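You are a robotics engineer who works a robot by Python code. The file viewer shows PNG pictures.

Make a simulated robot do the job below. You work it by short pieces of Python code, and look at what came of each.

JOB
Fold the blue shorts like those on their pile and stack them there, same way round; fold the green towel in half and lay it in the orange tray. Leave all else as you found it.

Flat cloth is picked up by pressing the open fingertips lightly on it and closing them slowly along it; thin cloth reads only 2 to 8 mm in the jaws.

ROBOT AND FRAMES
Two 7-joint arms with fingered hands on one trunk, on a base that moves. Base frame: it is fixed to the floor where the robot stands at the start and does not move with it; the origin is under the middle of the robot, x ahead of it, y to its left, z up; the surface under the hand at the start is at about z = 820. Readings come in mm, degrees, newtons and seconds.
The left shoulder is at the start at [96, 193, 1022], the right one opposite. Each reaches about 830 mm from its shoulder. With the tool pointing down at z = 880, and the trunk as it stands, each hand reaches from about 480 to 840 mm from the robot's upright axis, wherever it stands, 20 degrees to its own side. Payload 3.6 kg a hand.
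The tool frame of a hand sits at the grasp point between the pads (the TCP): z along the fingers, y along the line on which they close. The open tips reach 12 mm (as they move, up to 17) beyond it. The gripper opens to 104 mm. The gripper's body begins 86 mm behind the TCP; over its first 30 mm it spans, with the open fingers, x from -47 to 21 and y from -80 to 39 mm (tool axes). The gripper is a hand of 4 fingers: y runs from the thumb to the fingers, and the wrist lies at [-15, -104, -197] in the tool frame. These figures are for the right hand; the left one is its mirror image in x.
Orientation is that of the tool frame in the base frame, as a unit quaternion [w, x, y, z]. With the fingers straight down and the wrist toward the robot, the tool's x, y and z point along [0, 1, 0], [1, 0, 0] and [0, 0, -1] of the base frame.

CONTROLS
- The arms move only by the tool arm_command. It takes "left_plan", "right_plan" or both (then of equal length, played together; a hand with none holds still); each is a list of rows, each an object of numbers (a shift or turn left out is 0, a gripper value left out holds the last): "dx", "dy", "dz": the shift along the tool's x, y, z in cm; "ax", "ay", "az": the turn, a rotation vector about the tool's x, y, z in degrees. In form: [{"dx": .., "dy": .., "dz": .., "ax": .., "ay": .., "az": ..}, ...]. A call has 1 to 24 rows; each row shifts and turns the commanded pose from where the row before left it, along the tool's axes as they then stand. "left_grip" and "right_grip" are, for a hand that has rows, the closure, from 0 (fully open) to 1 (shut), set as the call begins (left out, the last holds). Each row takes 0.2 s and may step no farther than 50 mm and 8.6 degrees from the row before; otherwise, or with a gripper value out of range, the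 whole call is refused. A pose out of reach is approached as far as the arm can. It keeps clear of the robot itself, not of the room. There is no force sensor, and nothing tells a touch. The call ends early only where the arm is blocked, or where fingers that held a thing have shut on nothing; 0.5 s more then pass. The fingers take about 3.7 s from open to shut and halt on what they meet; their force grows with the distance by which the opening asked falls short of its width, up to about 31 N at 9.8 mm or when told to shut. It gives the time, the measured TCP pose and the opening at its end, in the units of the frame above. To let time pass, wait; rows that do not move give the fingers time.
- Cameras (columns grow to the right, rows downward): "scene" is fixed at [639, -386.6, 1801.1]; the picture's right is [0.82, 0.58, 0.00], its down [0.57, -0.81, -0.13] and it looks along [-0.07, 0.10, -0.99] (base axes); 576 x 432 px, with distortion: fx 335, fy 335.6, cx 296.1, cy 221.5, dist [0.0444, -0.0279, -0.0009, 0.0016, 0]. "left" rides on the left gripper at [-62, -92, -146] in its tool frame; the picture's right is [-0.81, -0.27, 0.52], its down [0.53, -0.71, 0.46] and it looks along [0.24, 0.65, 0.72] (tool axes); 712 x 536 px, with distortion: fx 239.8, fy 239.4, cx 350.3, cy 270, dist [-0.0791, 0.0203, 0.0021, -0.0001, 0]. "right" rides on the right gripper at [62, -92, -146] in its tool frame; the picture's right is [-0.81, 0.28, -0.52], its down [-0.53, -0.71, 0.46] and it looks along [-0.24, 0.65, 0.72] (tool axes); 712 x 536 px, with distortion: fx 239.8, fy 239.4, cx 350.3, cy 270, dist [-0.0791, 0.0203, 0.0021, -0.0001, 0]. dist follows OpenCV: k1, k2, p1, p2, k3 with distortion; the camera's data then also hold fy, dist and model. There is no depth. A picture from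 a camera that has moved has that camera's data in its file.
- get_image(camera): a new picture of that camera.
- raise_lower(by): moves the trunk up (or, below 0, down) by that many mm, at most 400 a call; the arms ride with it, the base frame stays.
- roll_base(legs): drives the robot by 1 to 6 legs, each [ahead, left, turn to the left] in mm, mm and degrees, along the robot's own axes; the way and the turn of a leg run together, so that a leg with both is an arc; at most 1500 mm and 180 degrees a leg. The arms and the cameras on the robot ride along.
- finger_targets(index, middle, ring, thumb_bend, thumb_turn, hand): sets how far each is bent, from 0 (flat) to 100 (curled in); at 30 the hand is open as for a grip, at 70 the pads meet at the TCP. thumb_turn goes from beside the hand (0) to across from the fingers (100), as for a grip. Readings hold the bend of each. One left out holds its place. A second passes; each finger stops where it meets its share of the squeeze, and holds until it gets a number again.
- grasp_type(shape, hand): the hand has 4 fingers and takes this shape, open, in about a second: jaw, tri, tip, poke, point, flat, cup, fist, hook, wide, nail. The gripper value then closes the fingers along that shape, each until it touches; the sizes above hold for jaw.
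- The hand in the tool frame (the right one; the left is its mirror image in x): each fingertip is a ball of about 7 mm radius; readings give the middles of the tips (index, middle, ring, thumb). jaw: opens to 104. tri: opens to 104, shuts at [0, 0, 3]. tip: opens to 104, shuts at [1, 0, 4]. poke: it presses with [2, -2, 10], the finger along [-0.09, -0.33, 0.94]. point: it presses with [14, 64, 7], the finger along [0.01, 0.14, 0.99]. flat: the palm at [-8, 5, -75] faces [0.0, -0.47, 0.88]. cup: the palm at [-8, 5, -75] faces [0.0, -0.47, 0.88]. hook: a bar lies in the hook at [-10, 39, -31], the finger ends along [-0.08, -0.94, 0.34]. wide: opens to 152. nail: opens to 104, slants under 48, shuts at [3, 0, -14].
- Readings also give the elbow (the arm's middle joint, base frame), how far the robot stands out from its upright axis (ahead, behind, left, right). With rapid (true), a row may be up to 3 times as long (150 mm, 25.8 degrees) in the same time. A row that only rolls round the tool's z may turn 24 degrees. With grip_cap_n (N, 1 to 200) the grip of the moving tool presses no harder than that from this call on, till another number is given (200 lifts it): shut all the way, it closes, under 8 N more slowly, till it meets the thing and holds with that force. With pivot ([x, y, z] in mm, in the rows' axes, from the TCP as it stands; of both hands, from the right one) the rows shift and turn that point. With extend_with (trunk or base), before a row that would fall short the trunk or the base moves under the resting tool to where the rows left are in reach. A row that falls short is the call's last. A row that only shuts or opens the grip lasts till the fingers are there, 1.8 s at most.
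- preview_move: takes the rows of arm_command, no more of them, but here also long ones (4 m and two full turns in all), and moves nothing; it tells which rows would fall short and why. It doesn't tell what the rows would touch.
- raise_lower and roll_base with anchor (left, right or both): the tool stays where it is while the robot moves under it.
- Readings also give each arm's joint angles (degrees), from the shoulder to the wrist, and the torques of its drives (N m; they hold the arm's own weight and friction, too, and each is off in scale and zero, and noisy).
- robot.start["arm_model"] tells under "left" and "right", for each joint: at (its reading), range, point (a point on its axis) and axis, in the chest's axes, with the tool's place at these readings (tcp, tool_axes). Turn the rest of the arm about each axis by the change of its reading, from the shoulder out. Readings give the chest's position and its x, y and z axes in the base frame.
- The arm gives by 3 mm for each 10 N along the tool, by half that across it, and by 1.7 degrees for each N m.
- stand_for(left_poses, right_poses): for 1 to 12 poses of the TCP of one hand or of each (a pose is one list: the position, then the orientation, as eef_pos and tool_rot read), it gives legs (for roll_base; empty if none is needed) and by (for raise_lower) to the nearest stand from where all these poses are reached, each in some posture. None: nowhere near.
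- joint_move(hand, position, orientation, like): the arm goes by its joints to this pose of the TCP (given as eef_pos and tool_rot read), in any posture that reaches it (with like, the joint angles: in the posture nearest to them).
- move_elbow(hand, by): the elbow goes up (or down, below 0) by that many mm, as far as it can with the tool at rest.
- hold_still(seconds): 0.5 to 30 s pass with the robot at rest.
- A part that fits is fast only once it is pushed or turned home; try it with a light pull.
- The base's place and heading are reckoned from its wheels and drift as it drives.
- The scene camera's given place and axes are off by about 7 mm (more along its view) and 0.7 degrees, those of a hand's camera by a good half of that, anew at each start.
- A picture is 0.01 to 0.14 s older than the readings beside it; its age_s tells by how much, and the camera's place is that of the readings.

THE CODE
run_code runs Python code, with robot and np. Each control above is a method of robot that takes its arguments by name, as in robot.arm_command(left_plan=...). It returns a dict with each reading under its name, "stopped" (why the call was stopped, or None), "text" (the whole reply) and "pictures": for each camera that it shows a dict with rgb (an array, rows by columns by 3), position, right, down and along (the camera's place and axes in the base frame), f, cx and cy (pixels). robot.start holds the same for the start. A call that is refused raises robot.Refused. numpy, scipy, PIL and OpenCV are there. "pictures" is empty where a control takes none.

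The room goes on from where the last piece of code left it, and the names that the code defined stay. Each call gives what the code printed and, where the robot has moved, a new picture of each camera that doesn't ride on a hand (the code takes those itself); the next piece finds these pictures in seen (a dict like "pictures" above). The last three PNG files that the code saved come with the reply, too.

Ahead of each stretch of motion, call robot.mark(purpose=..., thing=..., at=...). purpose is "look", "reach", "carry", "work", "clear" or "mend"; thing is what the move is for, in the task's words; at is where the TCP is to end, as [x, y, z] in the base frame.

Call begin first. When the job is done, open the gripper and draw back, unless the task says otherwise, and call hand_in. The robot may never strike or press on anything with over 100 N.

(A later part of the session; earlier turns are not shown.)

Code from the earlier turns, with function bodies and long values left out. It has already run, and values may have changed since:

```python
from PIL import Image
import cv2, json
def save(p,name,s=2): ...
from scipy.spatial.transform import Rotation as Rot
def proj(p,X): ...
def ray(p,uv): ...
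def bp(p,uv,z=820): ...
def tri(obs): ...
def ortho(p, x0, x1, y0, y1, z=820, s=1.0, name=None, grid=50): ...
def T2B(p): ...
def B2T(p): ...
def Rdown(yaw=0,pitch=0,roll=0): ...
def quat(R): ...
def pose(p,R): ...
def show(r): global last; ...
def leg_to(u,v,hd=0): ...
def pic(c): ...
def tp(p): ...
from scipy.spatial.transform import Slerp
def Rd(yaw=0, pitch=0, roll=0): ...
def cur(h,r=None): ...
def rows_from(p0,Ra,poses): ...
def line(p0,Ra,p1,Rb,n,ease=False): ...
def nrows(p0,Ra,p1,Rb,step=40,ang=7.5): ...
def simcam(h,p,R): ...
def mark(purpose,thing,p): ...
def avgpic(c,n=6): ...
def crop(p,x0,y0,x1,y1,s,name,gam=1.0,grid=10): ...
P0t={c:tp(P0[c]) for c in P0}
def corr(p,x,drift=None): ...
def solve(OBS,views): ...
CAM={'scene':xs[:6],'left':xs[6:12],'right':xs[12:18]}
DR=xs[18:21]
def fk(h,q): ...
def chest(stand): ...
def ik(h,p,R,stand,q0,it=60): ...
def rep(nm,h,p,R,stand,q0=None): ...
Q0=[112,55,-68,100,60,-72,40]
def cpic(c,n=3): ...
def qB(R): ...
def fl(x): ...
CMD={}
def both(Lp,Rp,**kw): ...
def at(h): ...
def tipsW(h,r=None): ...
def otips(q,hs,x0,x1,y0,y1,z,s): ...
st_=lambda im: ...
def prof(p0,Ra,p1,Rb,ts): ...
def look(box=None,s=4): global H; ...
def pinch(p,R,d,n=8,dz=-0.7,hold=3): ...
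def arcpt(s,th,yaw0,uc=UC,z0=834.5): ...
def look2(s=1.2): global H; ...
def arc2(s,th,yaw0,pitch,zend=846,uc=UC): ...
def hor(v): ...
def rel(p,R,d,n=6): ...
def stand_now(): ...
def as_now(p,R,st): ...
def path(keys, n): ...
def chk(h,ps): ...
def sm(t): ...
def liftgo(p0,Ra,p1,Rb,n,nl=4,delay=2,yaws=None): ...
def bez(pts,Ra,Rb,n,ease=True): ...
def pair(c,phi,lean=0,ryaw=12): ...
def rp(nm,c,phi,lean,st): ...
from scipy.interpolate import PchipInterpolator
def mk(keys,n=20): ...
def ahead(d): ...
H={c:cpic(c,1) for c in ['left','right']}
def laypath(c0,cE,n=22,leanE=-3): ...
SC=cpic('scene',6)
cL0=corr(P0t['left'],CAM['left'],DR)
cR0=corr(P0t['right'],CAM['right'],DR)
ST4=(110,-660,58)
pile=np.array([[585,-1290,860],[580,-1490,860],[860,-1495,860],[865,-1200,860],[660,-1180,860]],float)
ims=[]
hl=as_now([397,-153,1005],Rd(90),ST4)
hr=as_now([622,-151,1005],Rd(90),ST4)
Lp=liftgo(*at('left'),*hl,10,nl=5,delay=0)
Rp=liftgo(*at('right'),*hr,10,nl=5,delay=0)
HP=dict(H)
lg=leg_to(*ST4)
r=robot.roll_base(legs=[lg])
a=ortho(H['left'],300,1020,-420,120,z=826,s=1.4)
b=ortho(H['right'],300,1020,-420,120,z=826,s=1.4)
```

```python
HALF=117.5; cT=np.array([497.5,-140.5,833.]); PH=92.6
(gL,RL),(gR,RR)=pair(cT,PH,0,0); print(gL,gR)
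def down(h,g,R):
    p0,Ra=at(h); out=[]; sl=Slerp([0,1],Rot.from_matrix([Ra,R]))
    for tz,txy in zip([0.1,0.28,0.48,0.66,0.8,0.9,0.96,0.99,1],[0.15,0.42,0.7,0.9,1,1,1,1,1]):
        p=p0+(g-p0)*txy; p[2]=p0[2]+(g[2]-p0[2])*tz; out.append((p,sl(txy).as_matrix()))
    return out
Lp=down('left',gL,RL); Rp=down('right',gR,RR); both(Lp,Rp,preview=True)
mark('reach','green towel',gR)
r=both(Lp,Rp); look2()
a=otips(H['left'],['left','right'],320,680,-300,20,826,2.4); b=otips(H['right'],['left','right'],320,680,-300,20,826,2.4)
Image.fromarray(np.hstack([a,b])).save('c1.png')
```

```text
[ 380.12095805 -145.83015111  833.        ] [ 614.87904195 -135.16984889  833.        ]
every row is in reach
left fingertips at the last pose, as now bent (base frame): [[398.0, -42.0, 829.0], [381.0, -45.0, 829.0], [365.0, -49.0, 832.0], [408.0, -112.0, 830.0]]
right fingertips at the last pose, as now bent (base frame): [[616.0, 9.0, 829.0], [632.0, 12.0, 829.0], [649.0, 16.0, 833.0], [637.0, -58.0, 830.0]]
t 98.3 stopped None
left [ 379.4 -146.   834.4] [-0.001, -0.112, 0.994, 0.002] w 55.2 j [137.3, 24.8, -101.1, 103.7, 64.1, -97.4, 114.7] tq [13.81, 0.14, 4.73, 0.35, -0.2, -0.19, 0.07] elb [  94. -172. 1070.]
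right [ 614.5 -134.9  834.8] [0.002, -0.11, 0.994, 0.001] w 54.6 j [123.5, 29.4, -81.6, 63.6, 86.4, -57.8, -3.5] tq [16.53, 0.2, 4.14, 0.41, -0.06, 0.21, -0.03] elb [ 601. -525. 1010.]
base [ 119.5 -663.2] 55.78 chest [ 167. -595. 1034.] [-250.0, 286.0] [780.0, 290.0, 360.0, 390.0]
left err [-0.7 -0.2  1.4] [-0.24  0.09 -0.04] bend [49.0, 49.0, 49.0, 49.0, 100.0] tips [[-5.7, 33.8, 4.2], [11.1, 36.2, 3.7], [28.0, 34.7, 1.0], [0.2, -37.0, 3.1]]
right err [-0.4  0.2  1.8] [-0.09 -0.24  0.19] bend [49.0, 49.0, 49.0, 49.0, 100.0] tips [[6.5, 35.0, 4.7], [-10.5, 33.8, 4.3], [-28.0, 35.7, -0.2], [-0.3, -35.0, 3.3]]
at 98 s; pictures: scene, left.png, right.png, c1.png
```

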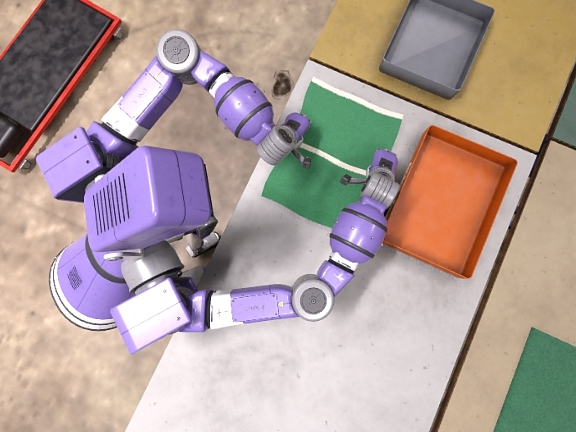

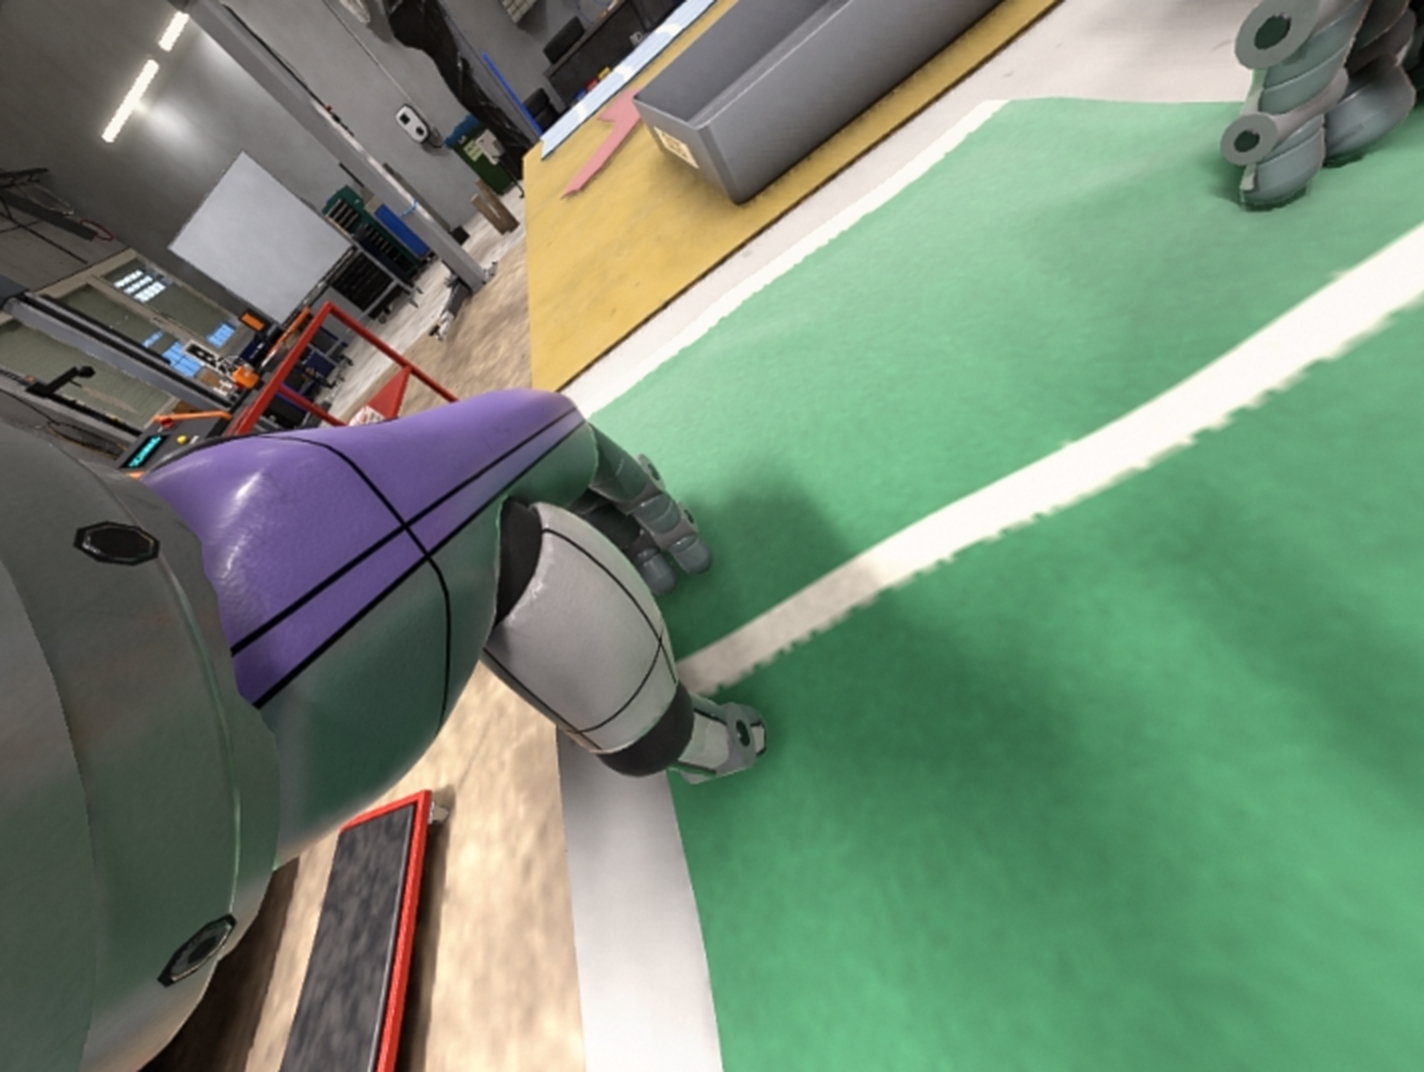

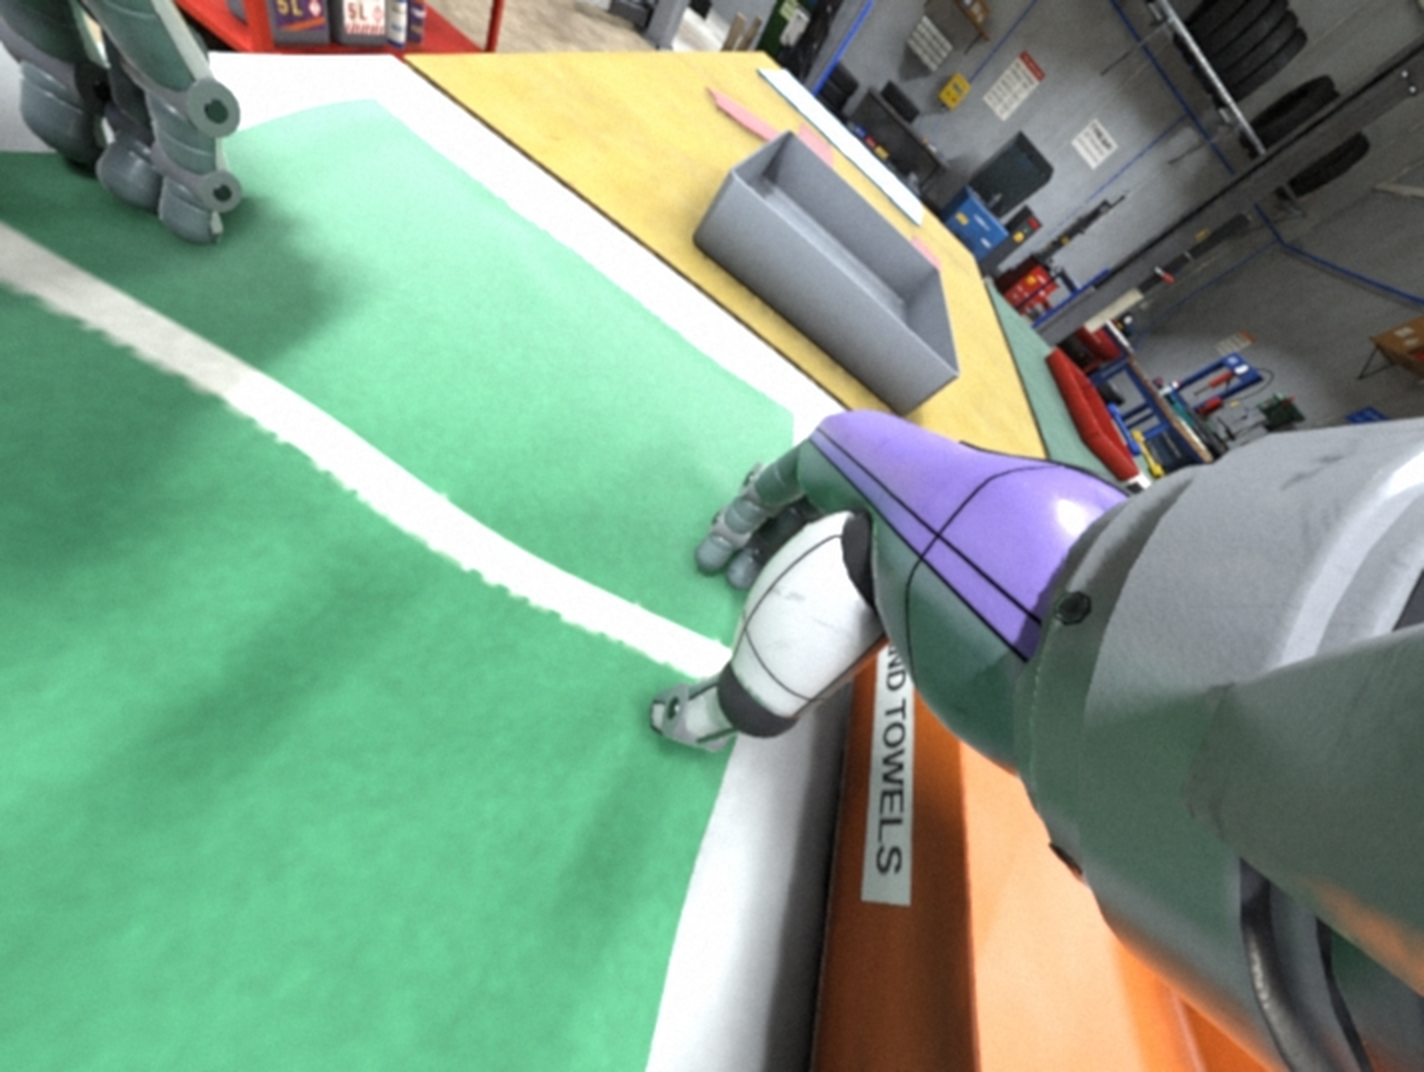

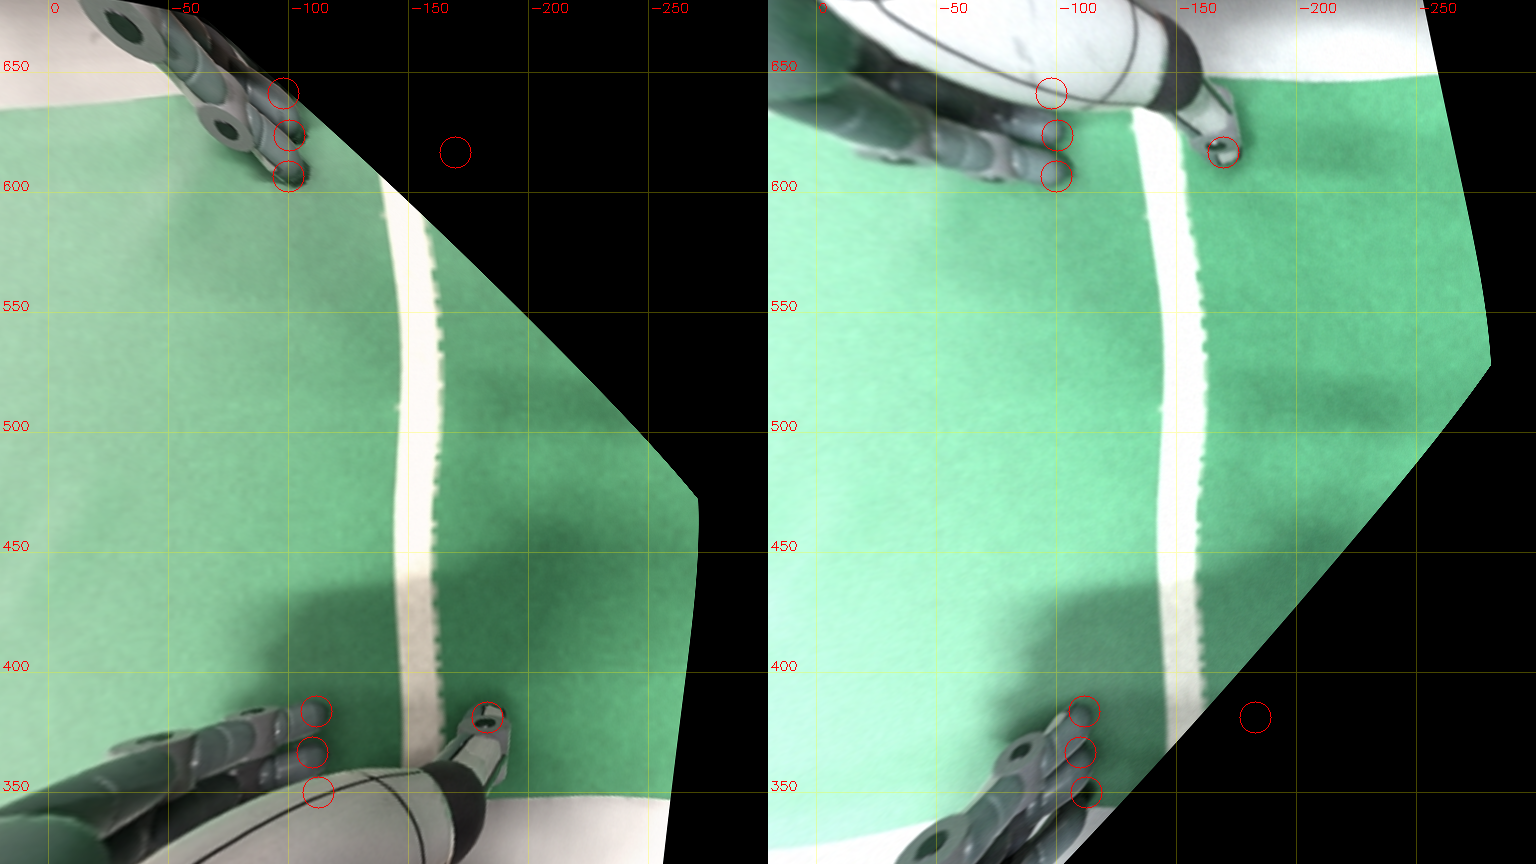

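```python
mark('work','green towel',gR)
r=both(pinch(gL,RL,0,9,-0.4),pinch(gR,RR,0,9,-0.4),left_grip=1,right_grip=1); look()
if not r['stopped']:
    zs=[842,856,876,898,915]
    mark('carry','green towel',[gR[0],gR[1],915])
    r=both([(np.array([gL[0],gL[1],z]),RL) for z in zs],[(np.array([gR[0],gR[1],z]),RR) for z in zs])
look2()
```

```text
t 103.2 stopped None
left [ 379.7 -146.6  834.9] [0.0, -0.112, 0.994, 0.001] w 0.0 j [137.3, 24.8, -101.0, 103.7, 64.2, -97.4, 114.7] tq [13.87, 0.68, 4.59, -0.11, -0.23, -0.28, -0.01] elb [  94. -172. 1070.]
right [ 614.2 -135.1  835.1] [0.001, -0.11, 0.994, 0.0] w 0.0 j [123.6, 29.3, -81.6, 63.6, 86.4, -57.9, -3.4] tq [17.02, 0.6, 4.14, 0.44, -0.08, 0.26, -0.05] elb [ 601. -525. 1010.]
base [ 119.5 -663.2] 55.78 chest [ 167. -595. 1034.] [-250.0, 286.0] [770.0, 290.0, 360.0, 390.0]
left err [-0.4 -0.7  2.3] [-0.11 -0.01 -0.04] bend [69.0, 71.0, 72.0, 69.0, 100.0] tips [[-5.5, 4.0, 5.3], [9.7, 4.1, 3.6], [28.7, -0.1, 0.8], [-0.9, -10.5, 4.1]]
right err [-0.7  0.1  2.5] [ 0.01 -0.11  0.19] bend [70.0, 71.0, 72.0, 68.0, 100.0] tips [[6.7, 2.5, 3.5], [-8.5, 3.8, 4.6], [-28.6, -0.4, 0.3], [1.1, -11.3, 2.7]]
t 104.7 stopped None
left [ 379.7 -146.   915.1] [-0.001, -0.112, 0.994, 0.0] w 0.0 j [145.4, 24.7, -96.4, 101.1, 72.1, -101.8, 109.0] tq [15.55, 0.31, 5.63, -0.77, -0.58, -0.49, 0.04] elb [  89. -182. 1113.]
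right [ 614.7 -135.3  915.7] [0.001, -0.11, 0.994, -0.001] w 0.0 j [131.1, 27.6, -78.9, 60.3, 89.4, -66.4, -4.4] tq [19.04, 0.89, 4.74, 0.58, -0.17, 0.52, 0.02] elb [ 597. -518. 1049.]
base [ 119.5 -663.2] 55.78 chest [ 167. -594. 1034.] [-250.0, 286.0] [770.0, 290.0, 360.0, 380.0]
left err [-0.4 -0.1  0.1] [-0.01  0.11 -0.04] bend [69.0, 71.0, 72.0, 69.0, 100.0] tips [[-5.5, 4.0, 5.3], [9.7, 4.1, 3.6], [28.7, -0.1, 0.8], [-0.9, -10.5, 4.1]]
right err [-0.2 -0.1  0.7] [ 0.13 -0.1   0.19] bend [70.0, 71.0, 72.0, 68.0, 100.0] tips [[6.7, 2.5, 3.5], [-8.5, 3.8, 4.6], [-28.6, -0.4, 0.3], [1.1, -11.3, 2.7]]
at 105 s; pictures: scene, c1.png, left.png, right.png
```

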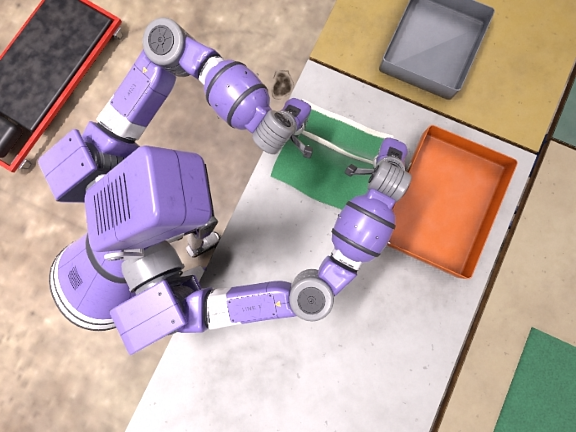

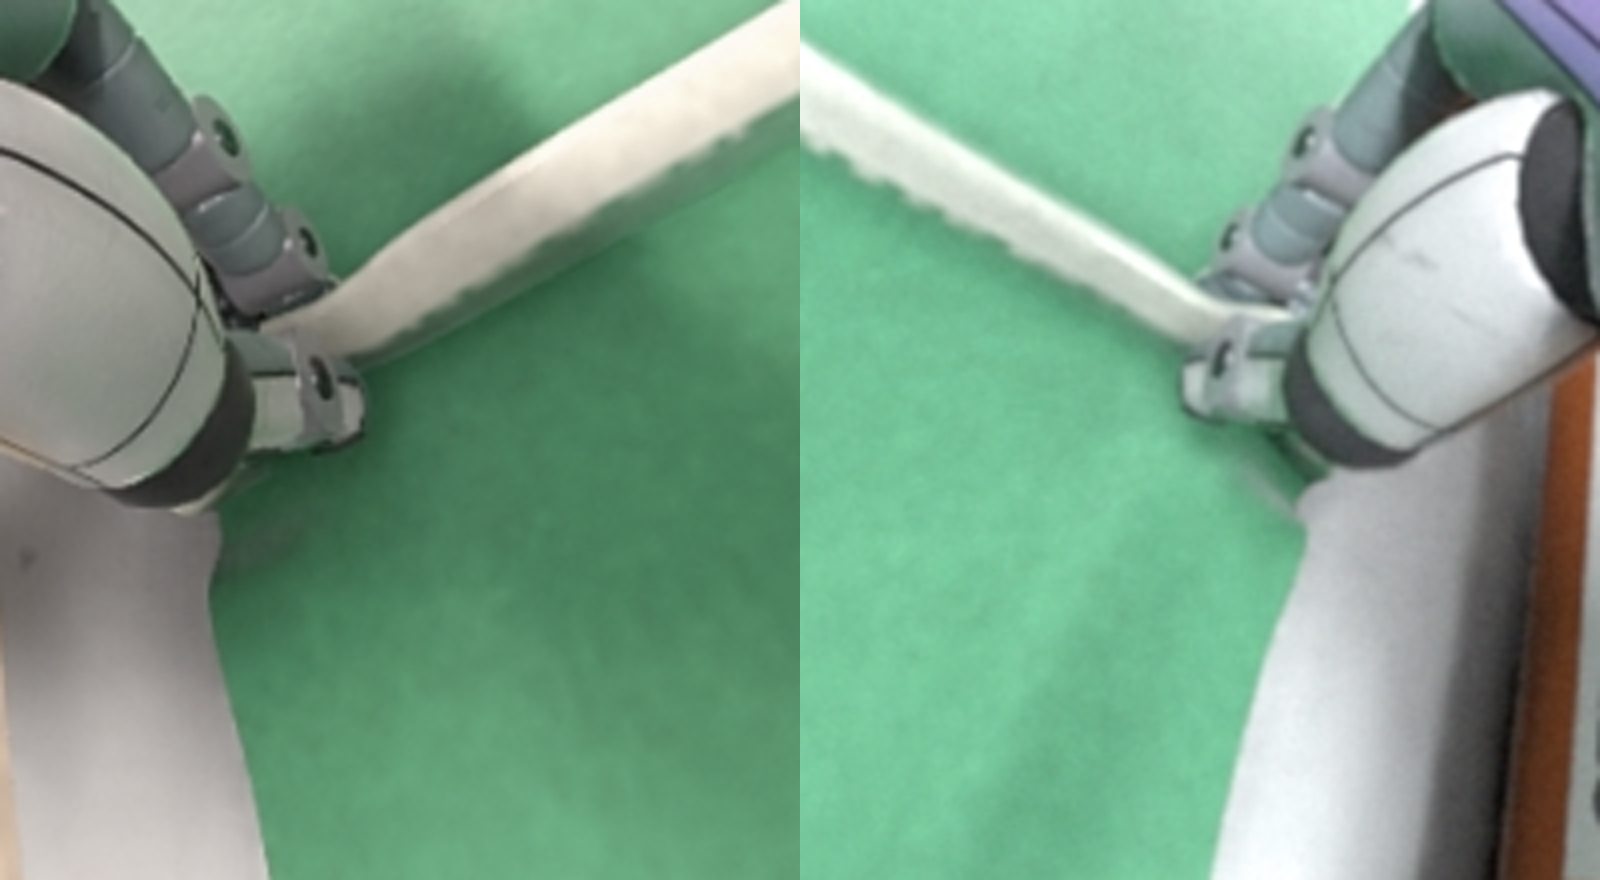

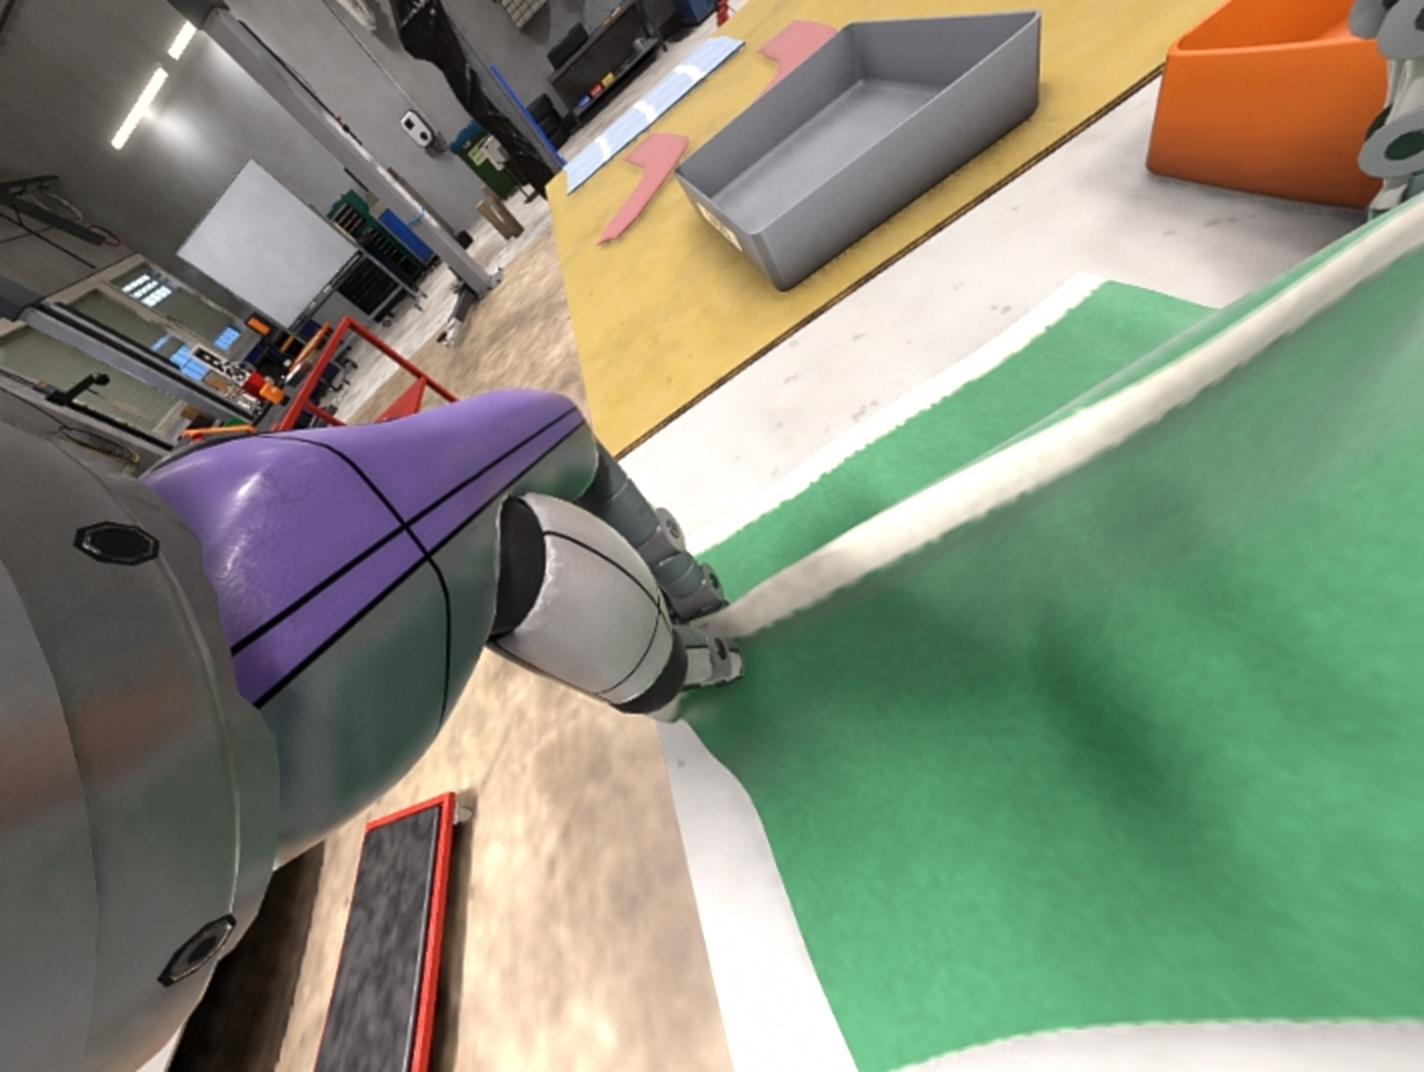

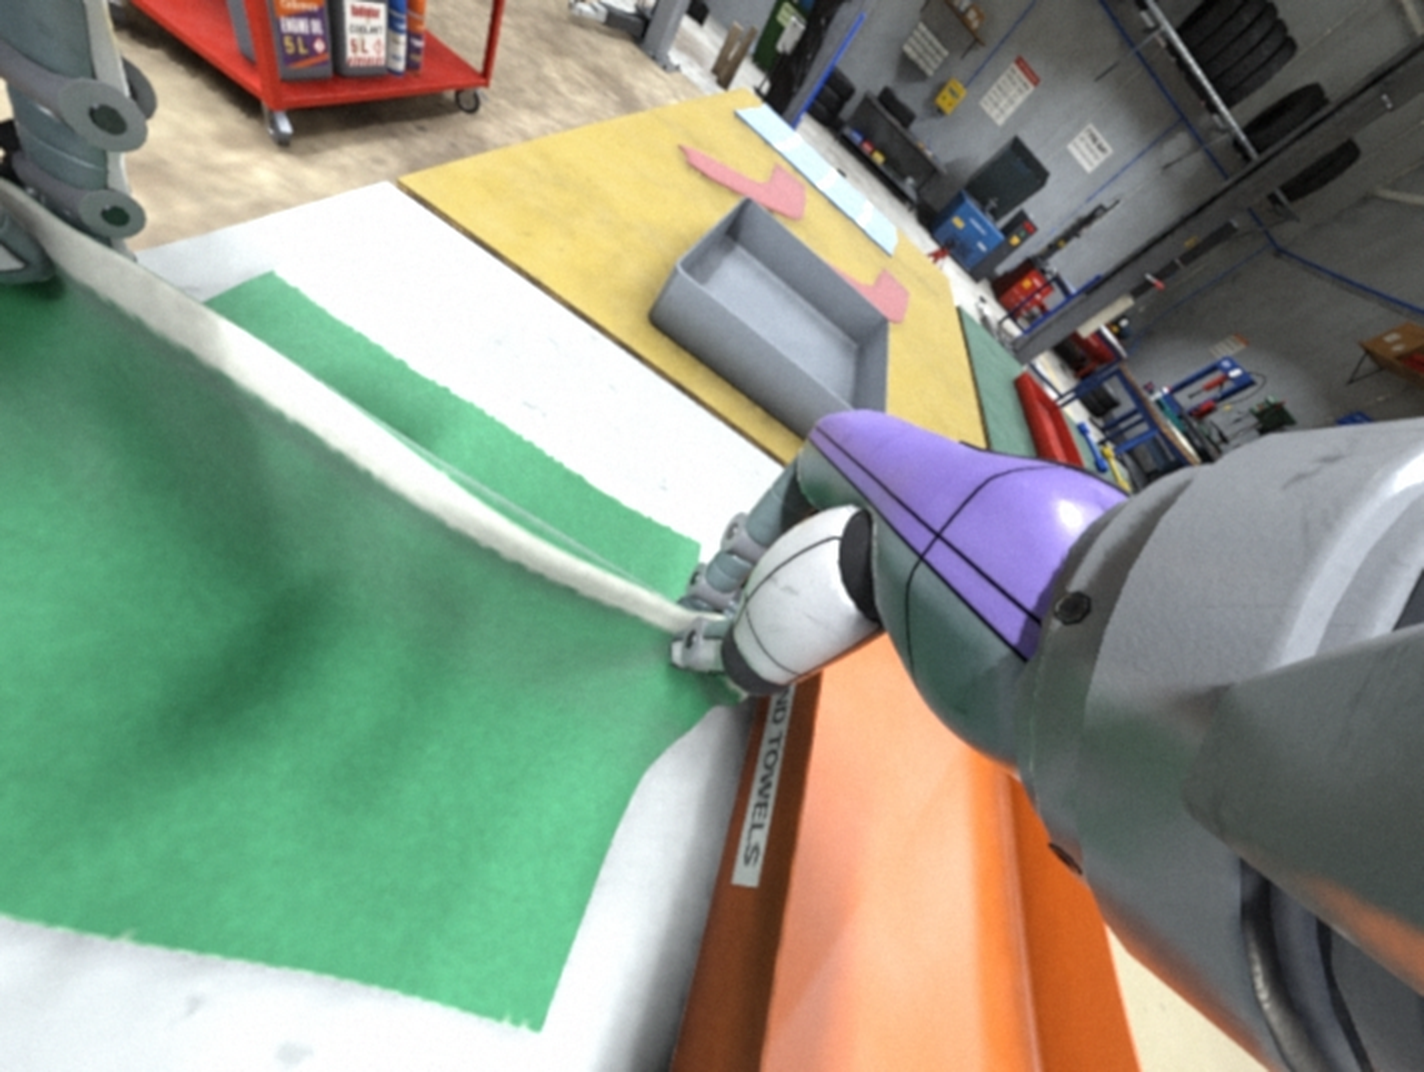

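```python
p,R=cur('left')
for a,b in [((55,59),(336,264)),((57.5,107.5),(355.5,290))]:
    X,e=tri([(H['right'],a),(H['left'],b)]); print('shut knuckle',(R.T@(X-p)).round(),e)
p,R=hl
for a,b in [((126,68),(325,235)),((127,106),(345,259))]:
    X,e=tri([(HP['right'],a),(HP['left'],b)]); print('open55 knuckle',(R.T@(X-p)).round(),e)
st=stand_now(); hd=np.radians(st[2])
Lp,Rp=mk([[0,497.5,-140.5,915,92.6,0,0],[0.35,485,-150,985,86,0,0],[0.7,440,-215,1028,69,0,0],[1,*ahead(490),1040,st[2],0,0]],15)
chk('left',Lp);chk('right',Rp); both(Lp,Rp,preview=True)
ST5=(172,-175,5)
def tray_path(c0,ph0,cE,phE,n=20,leanE=6):
    D=np.array([0,0.27,0.52,0.75,0.915,1.0]); Z=np.array([c0[2],1010,970,925,880,cE[2]])
    s=np.concatenate([[0],np.cumsum(np.hypot(np.diff(D)*(cE[0]-c0[0]),np.diff(Z)))]); s/=s[-1]
    f=PchipInterpolator(s,np.stack([D,Z],1)); out=[]
    for i in range(1,n+1):
        t=float(sm(i/n)); d_,z=f(t); c=np.array(c0)+(np.array(cE)-c0)*d_; c[2]=z; w=float(sm(i/5))
        c[1]=c0[1]*(1-w)+w*(cE[1]-(cE[0]-c[0])*np.tan(np.radians(phE)))
        out.append(pair(c,ph0*(1-w)+phE*w,leanE*t,0))
    return [a for a,b in out],[b for a,b in out]
L2,R2=tray_path(np.array([660,-132,1040.]),5,np.array([905,-128,848.]),1.7)
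both(Lp[-1:]+[as_now(*x,ST5) for x in L2],Rp[-1:]+[as_now(*x,ST5) for x in R2],preview=True)
```

```text
shut knuckle [-17.  15. -37.] [array([-0.6,  1.1]), array([-0.6, -0.9])]
shut knuckle [-14.   8. -12.] [array([-0.4,  0.5]), array([-0.3, -0.5])]
open55 knuckle [-16.  42. -38.] [array([ 0.1, -0.2]), array([0.1, 0.1])]
open55 knuckle [-15.  38. -13.] [array([-0.9,  1.5]), array([-0.9, -1.3])]
left max step 1.75 max turn 4.56
right max step 3.3 max turn 4.56
every row is in reach
left fingertips at the last pose, as now bent (base frame): [[334.0, -135.0, 1035.0], [321.0, -129.0, 1036.0], [302.0, -125.0, 1039.0], [324.0, -147.0, 1036.0]]
right fingertips at the last pose, as now bent (base frame): [[538.0, -227.0, 1036.0], [551.0, -232.0, 1036.0], [567.0, -243.0, 1040.0], [537.0, -242.0, 1037.0]]
every row is in reach
left fingertips at the last pose, as now bent (base frame): [[452.0, 87.0, 843.0], [439.0, 94.0, 844.0], [420.0, 99.0, 847.0], [441.0, 76.0, 843.0]]
right fingertips at the last pose, as now bent (base frame): [[650.0, -16.0, 845.0], [663.0, -22.0, 845.0], [679.0, -35.0, 848.0], [648.0, -31.0, 844.0]]
at 105 s; pictures: scene
```

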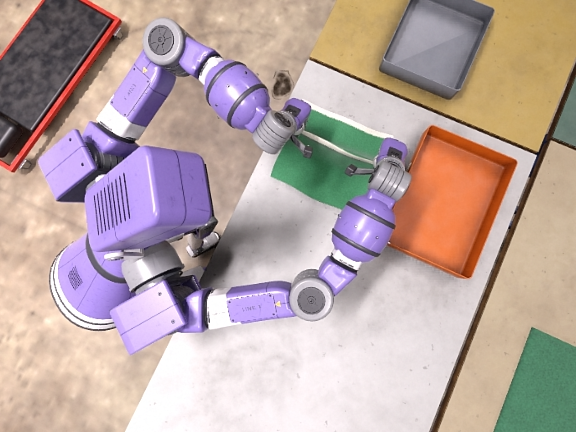

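```python
ST5=(170,-190,6)
mark('carry','green towel',Rp[-1][0])
r=both(Lp,Rp)
if not r['stopped']:
    mark('carry','green towel',[670,-256,1040])
    r=robot.roll_base(legs=[leg_to(*ST5)]); show(r); CMD.clear()
H={c:cpic(c,1) for c in ['left','right']}
save(H['left'],'left.png',2);save(H['right'],'right.png',2)
a=ortho(H['left'],660,1020,-360,100,z=883,s=1.7);b=ortho(H['right'],660,1020,-360,100,z=883,s=1.7)
Image.fromarray(np.hstack([a,b])).save('c1.png')
```

```text
t 108.2 stopped None
left [ 298.5 -191.8 1040.2] [-0.001, 0.206, 0.979, 0.002] w 0.0 j [155.2, 45.4, -79.8, 117.5, 86.2, -96.6, 71.5] tq [12.31, -0.55, 5.18, -1.84, -0.59, 0.0, 0.0] elb [ -33. -186. 1141.]
right [ 492.4 -324.7 1039.8] [0.003, 0.208, 0.978, 0.0] w 0.0 j [154.7, 45.1, -79.2, 117.4, 86.1, -96.9, 71.3] tq [12.66, -0.45, 4.67, -2.62, -0.46, -0.01, 0.02] elb [ 619. -630. 1140.]
base [ 119.5 -663.2] 55.78 chest [ 167. -594. 1035.] [-250.0, 286.0] [530.0, 290.0, 460.0, 460.0]
left err [0.7 0.2 0.2] [-0.2   0.16 -0.23] bend [68.0, 71.0, 72.0, 69.0, 100.0] tips [[-5.9, 5.2, 4.9], [9.4, 3.2, 3.5], [28.7, -0.1, 0.8], [-1.4, -10.2, 4.2]]
right err [ 0.3 -0.6 -0.2] [-0.07 -0.34  0.01] bend [70.0, 70.0, 72.0, 68.0, 100.0] tips [[6.7, 2.5, 3.5], [-8.5, 3.8, 4.6], [-28.6, -0.4, 0.3], [1.1, -11.3, 2.7]]
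t 112.5 stopped None
left [ 635.7  -20.3 1040.1] [0.001, 0.599, 0.801, 0.001] w 0.0 j [155.1, 45.5, -79.6, 117.5, 86.3, -96.4, 71.2] tq [11.64, -0.81, 4.93, -2.0, -0.67, 0.16, -0.01] elb [ 424.  234. 1141.]
right [ 661.4 -254.1 1039.7] [0.002, 0.598, 0.802, -0.002] w 0.0 j [154.6, 45.0, -79.2, 117.3, 86.2, -96.9, 71.2] tq [12.16, -0.83, 4.49, -2.74, -0.5, 0.08, 0.02] elb [ 512. -548. 1140.]
base [ 166.1 -189.3] 6.18 chest [ 245. -182. 1035.] [-250.0, 286.0] [530.0, 290.0, 460.0, 460.0]
at 113 s; pictures: scene, left.png, right.png, c1.png
```

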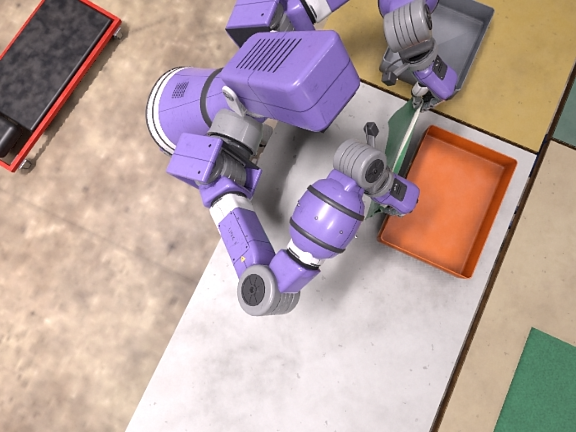

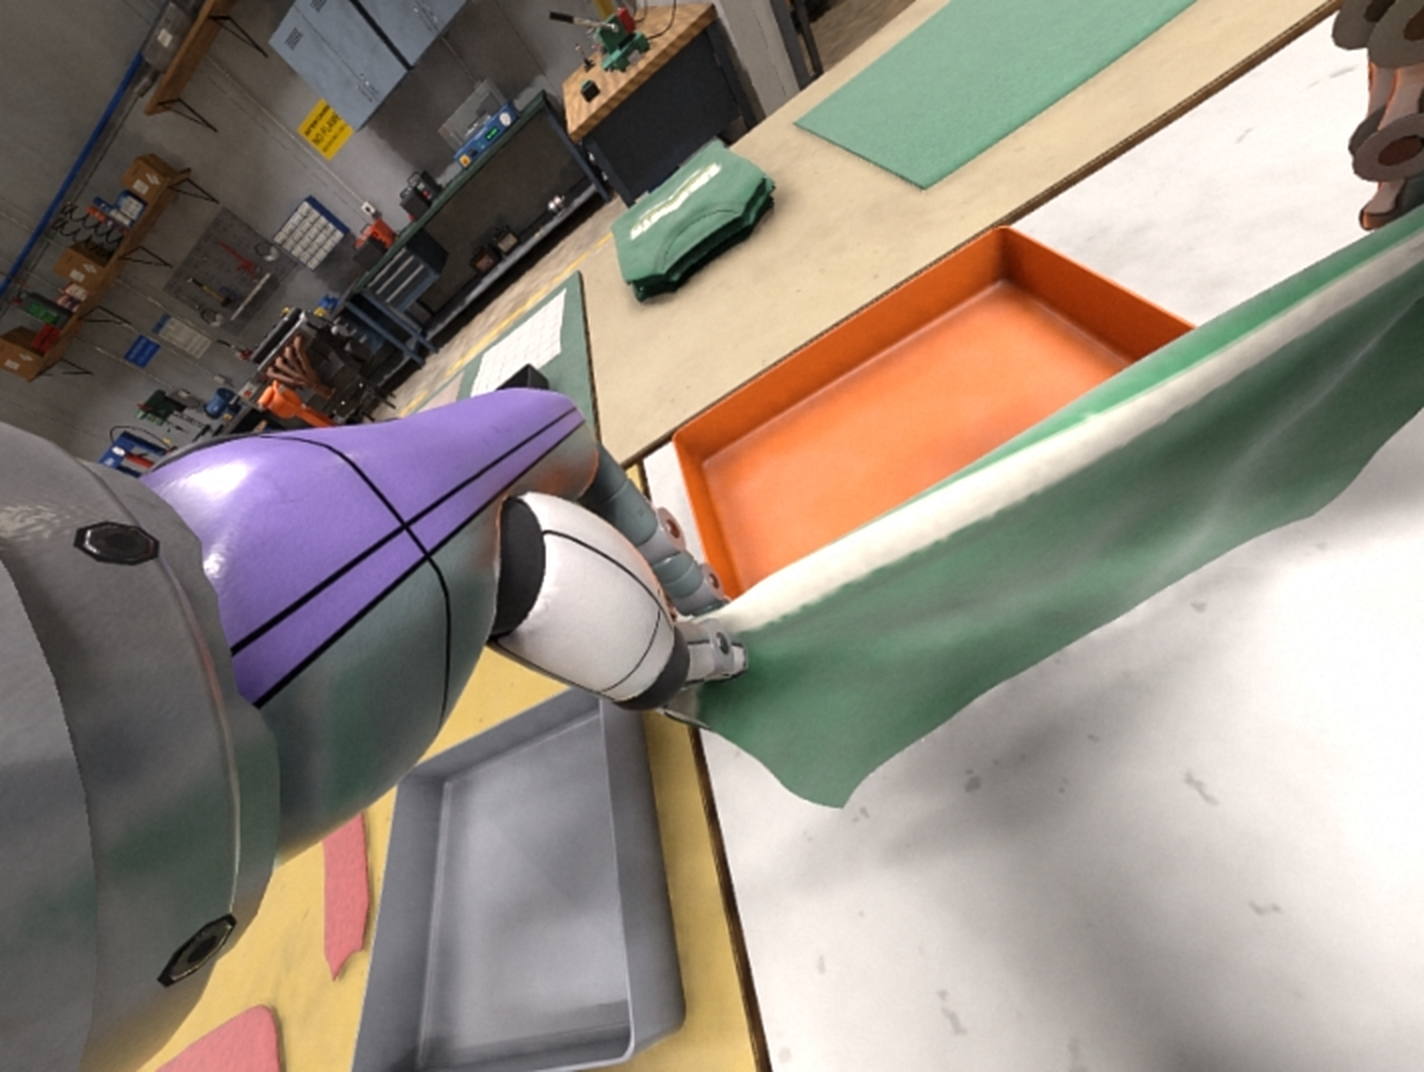

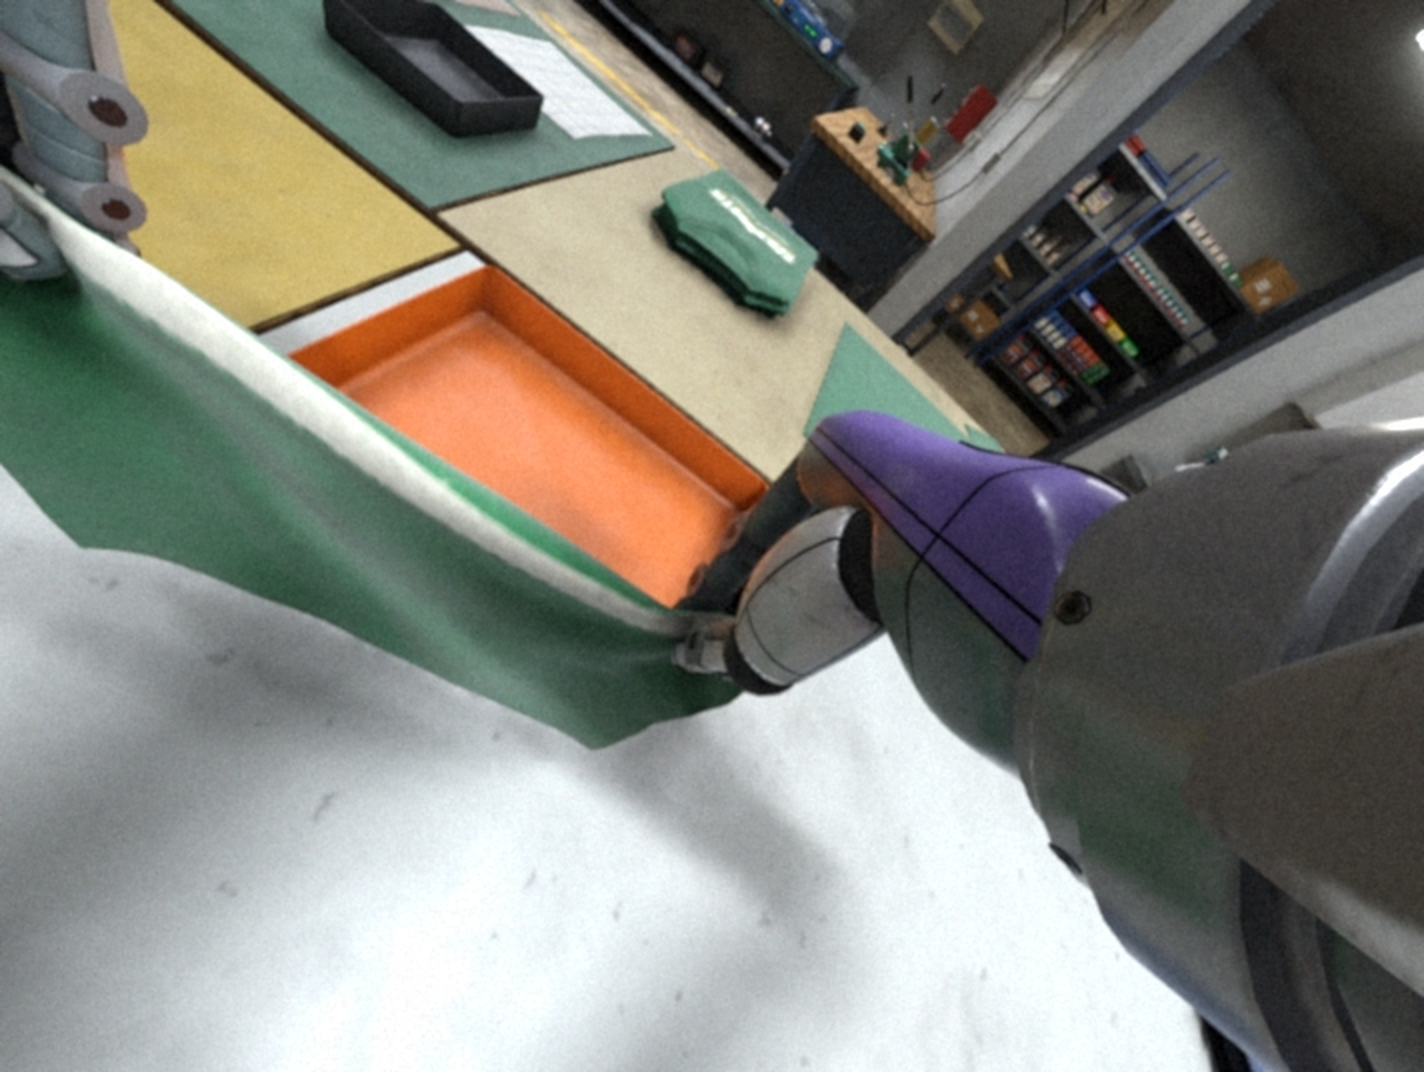

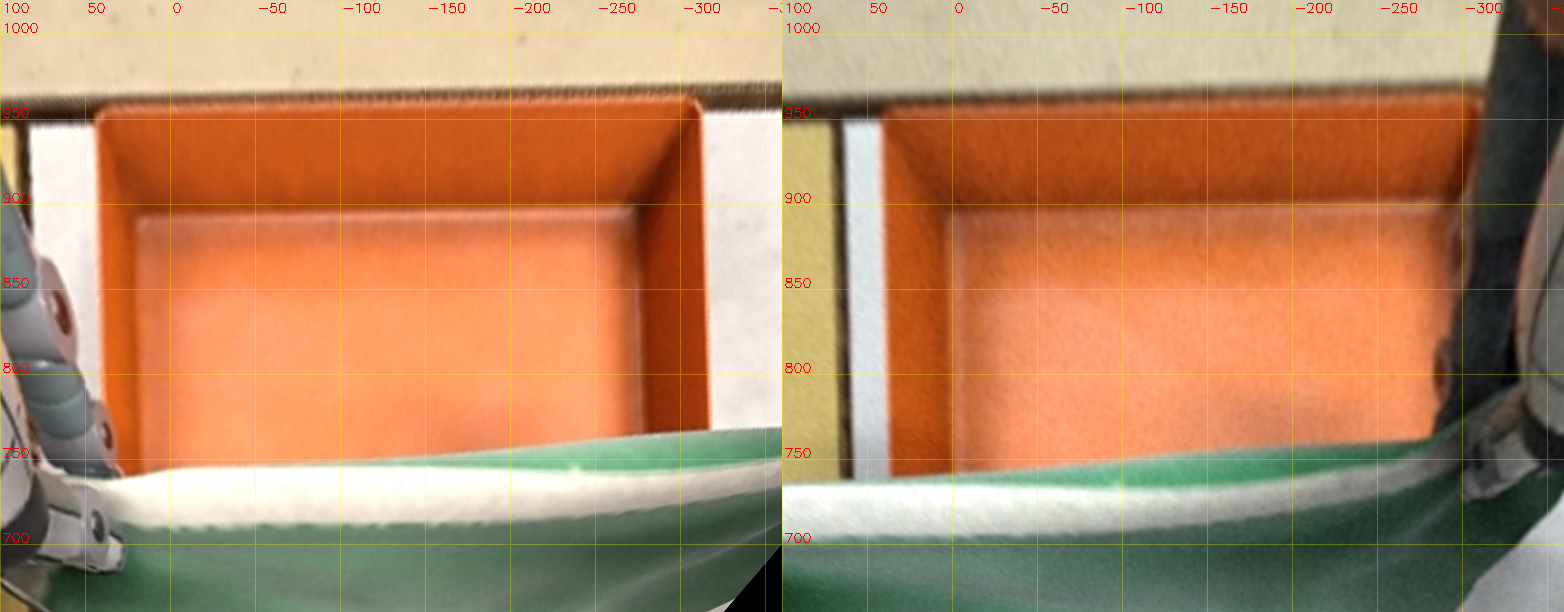

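```python
print(tri([(H['left'],(421.5,403.5)),(H['right'],(41,273))]))
c0=(cur('left')[0]+cur('right')[0])/2; cE=np.array([908,-136,846.])
L2,R2=tray_path(c0,6.2,cE,1.2,n=21,leanE=2); chk('left',L2); both(L2,R2,preview=True)
mark('carry','green towel',R2[-1][0])
r=both(L2[:15],R2[:15]); look2()
```

```text
(array([ 5.89861002e+02, -3.25635045e-01,  8.63819496e+02]), [array([-0.6, -1.7]), array([-2.3,  1.4])])
left max step 1.97 max turn 1.24
every row is in reach
left fingertips at the last pose, as now bent (base frame): [[900.0, 137.0, 841.0], [892.0, 155.0, 844.0], [888.0, 170.0, 845.0], [885.0, 137.0, 843.0]]
right fingertips at the last pose, as now bent (base frame): [[943.0, -82.0, 842.0], [948.0, -94.0, 841.0], [947.0, -116.0, 846.0], [930.0, -90.0, 843.0]]
t 117.3 stopped None
left [857.3 -19.8 909.1] [0.007, 0.633, 0.774, 0.009] w 0.0 j [134.9, 27.2, -88.1, 73.8, 69.0, -69.2, 45.4] tq [18.62, 0.79, 6.23, 0.57, -0.55, 0.44, 0.02] elb [ 513.  158. 1064.]
right [ 862.6 -254.3  909.1] [0.006, 0.633, 0.774, 0.01] w 0.0 j [136.5, 33.8, -90.1, 82.6, 65.9, -73.9, 57.0] tq [17.9, 0.5, 5.34, -0.44, -0.49, 0.27, 0.09] elb [ 568. -492. 1069.]
base [ 166.2 -189.1] 6.18 chest [ 245. -182. 1034.] [-250.0, 286.0] [750.0, 290.0, 380.0, 410.0]
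left err [-0.  -0.2 -0.2] [ 0.21  0.03 -0.03] bend [67.0, 72.0, 72.0, 70.0, 100.0] tips [[-5.9, 5.2, 4.9], [12.7, -0.4, 1.7], [27.9, -1.8, 0.5], [-3.4, -9.9, 3.1]]
right err [ 0.3  0.2 -0.2] [ 0.19  0.19 -0.03] bend [70.0, 70.0, 72.0, 68.0, 100.0] tips [[6.7, 2.5, 3.5], [-7.3, 5.1, 4.9], [-28.6, -0.4, 0.3], [0.7, -9.3, 2.8]]
at 118 s; pictures: scene, left.png, right.png
```

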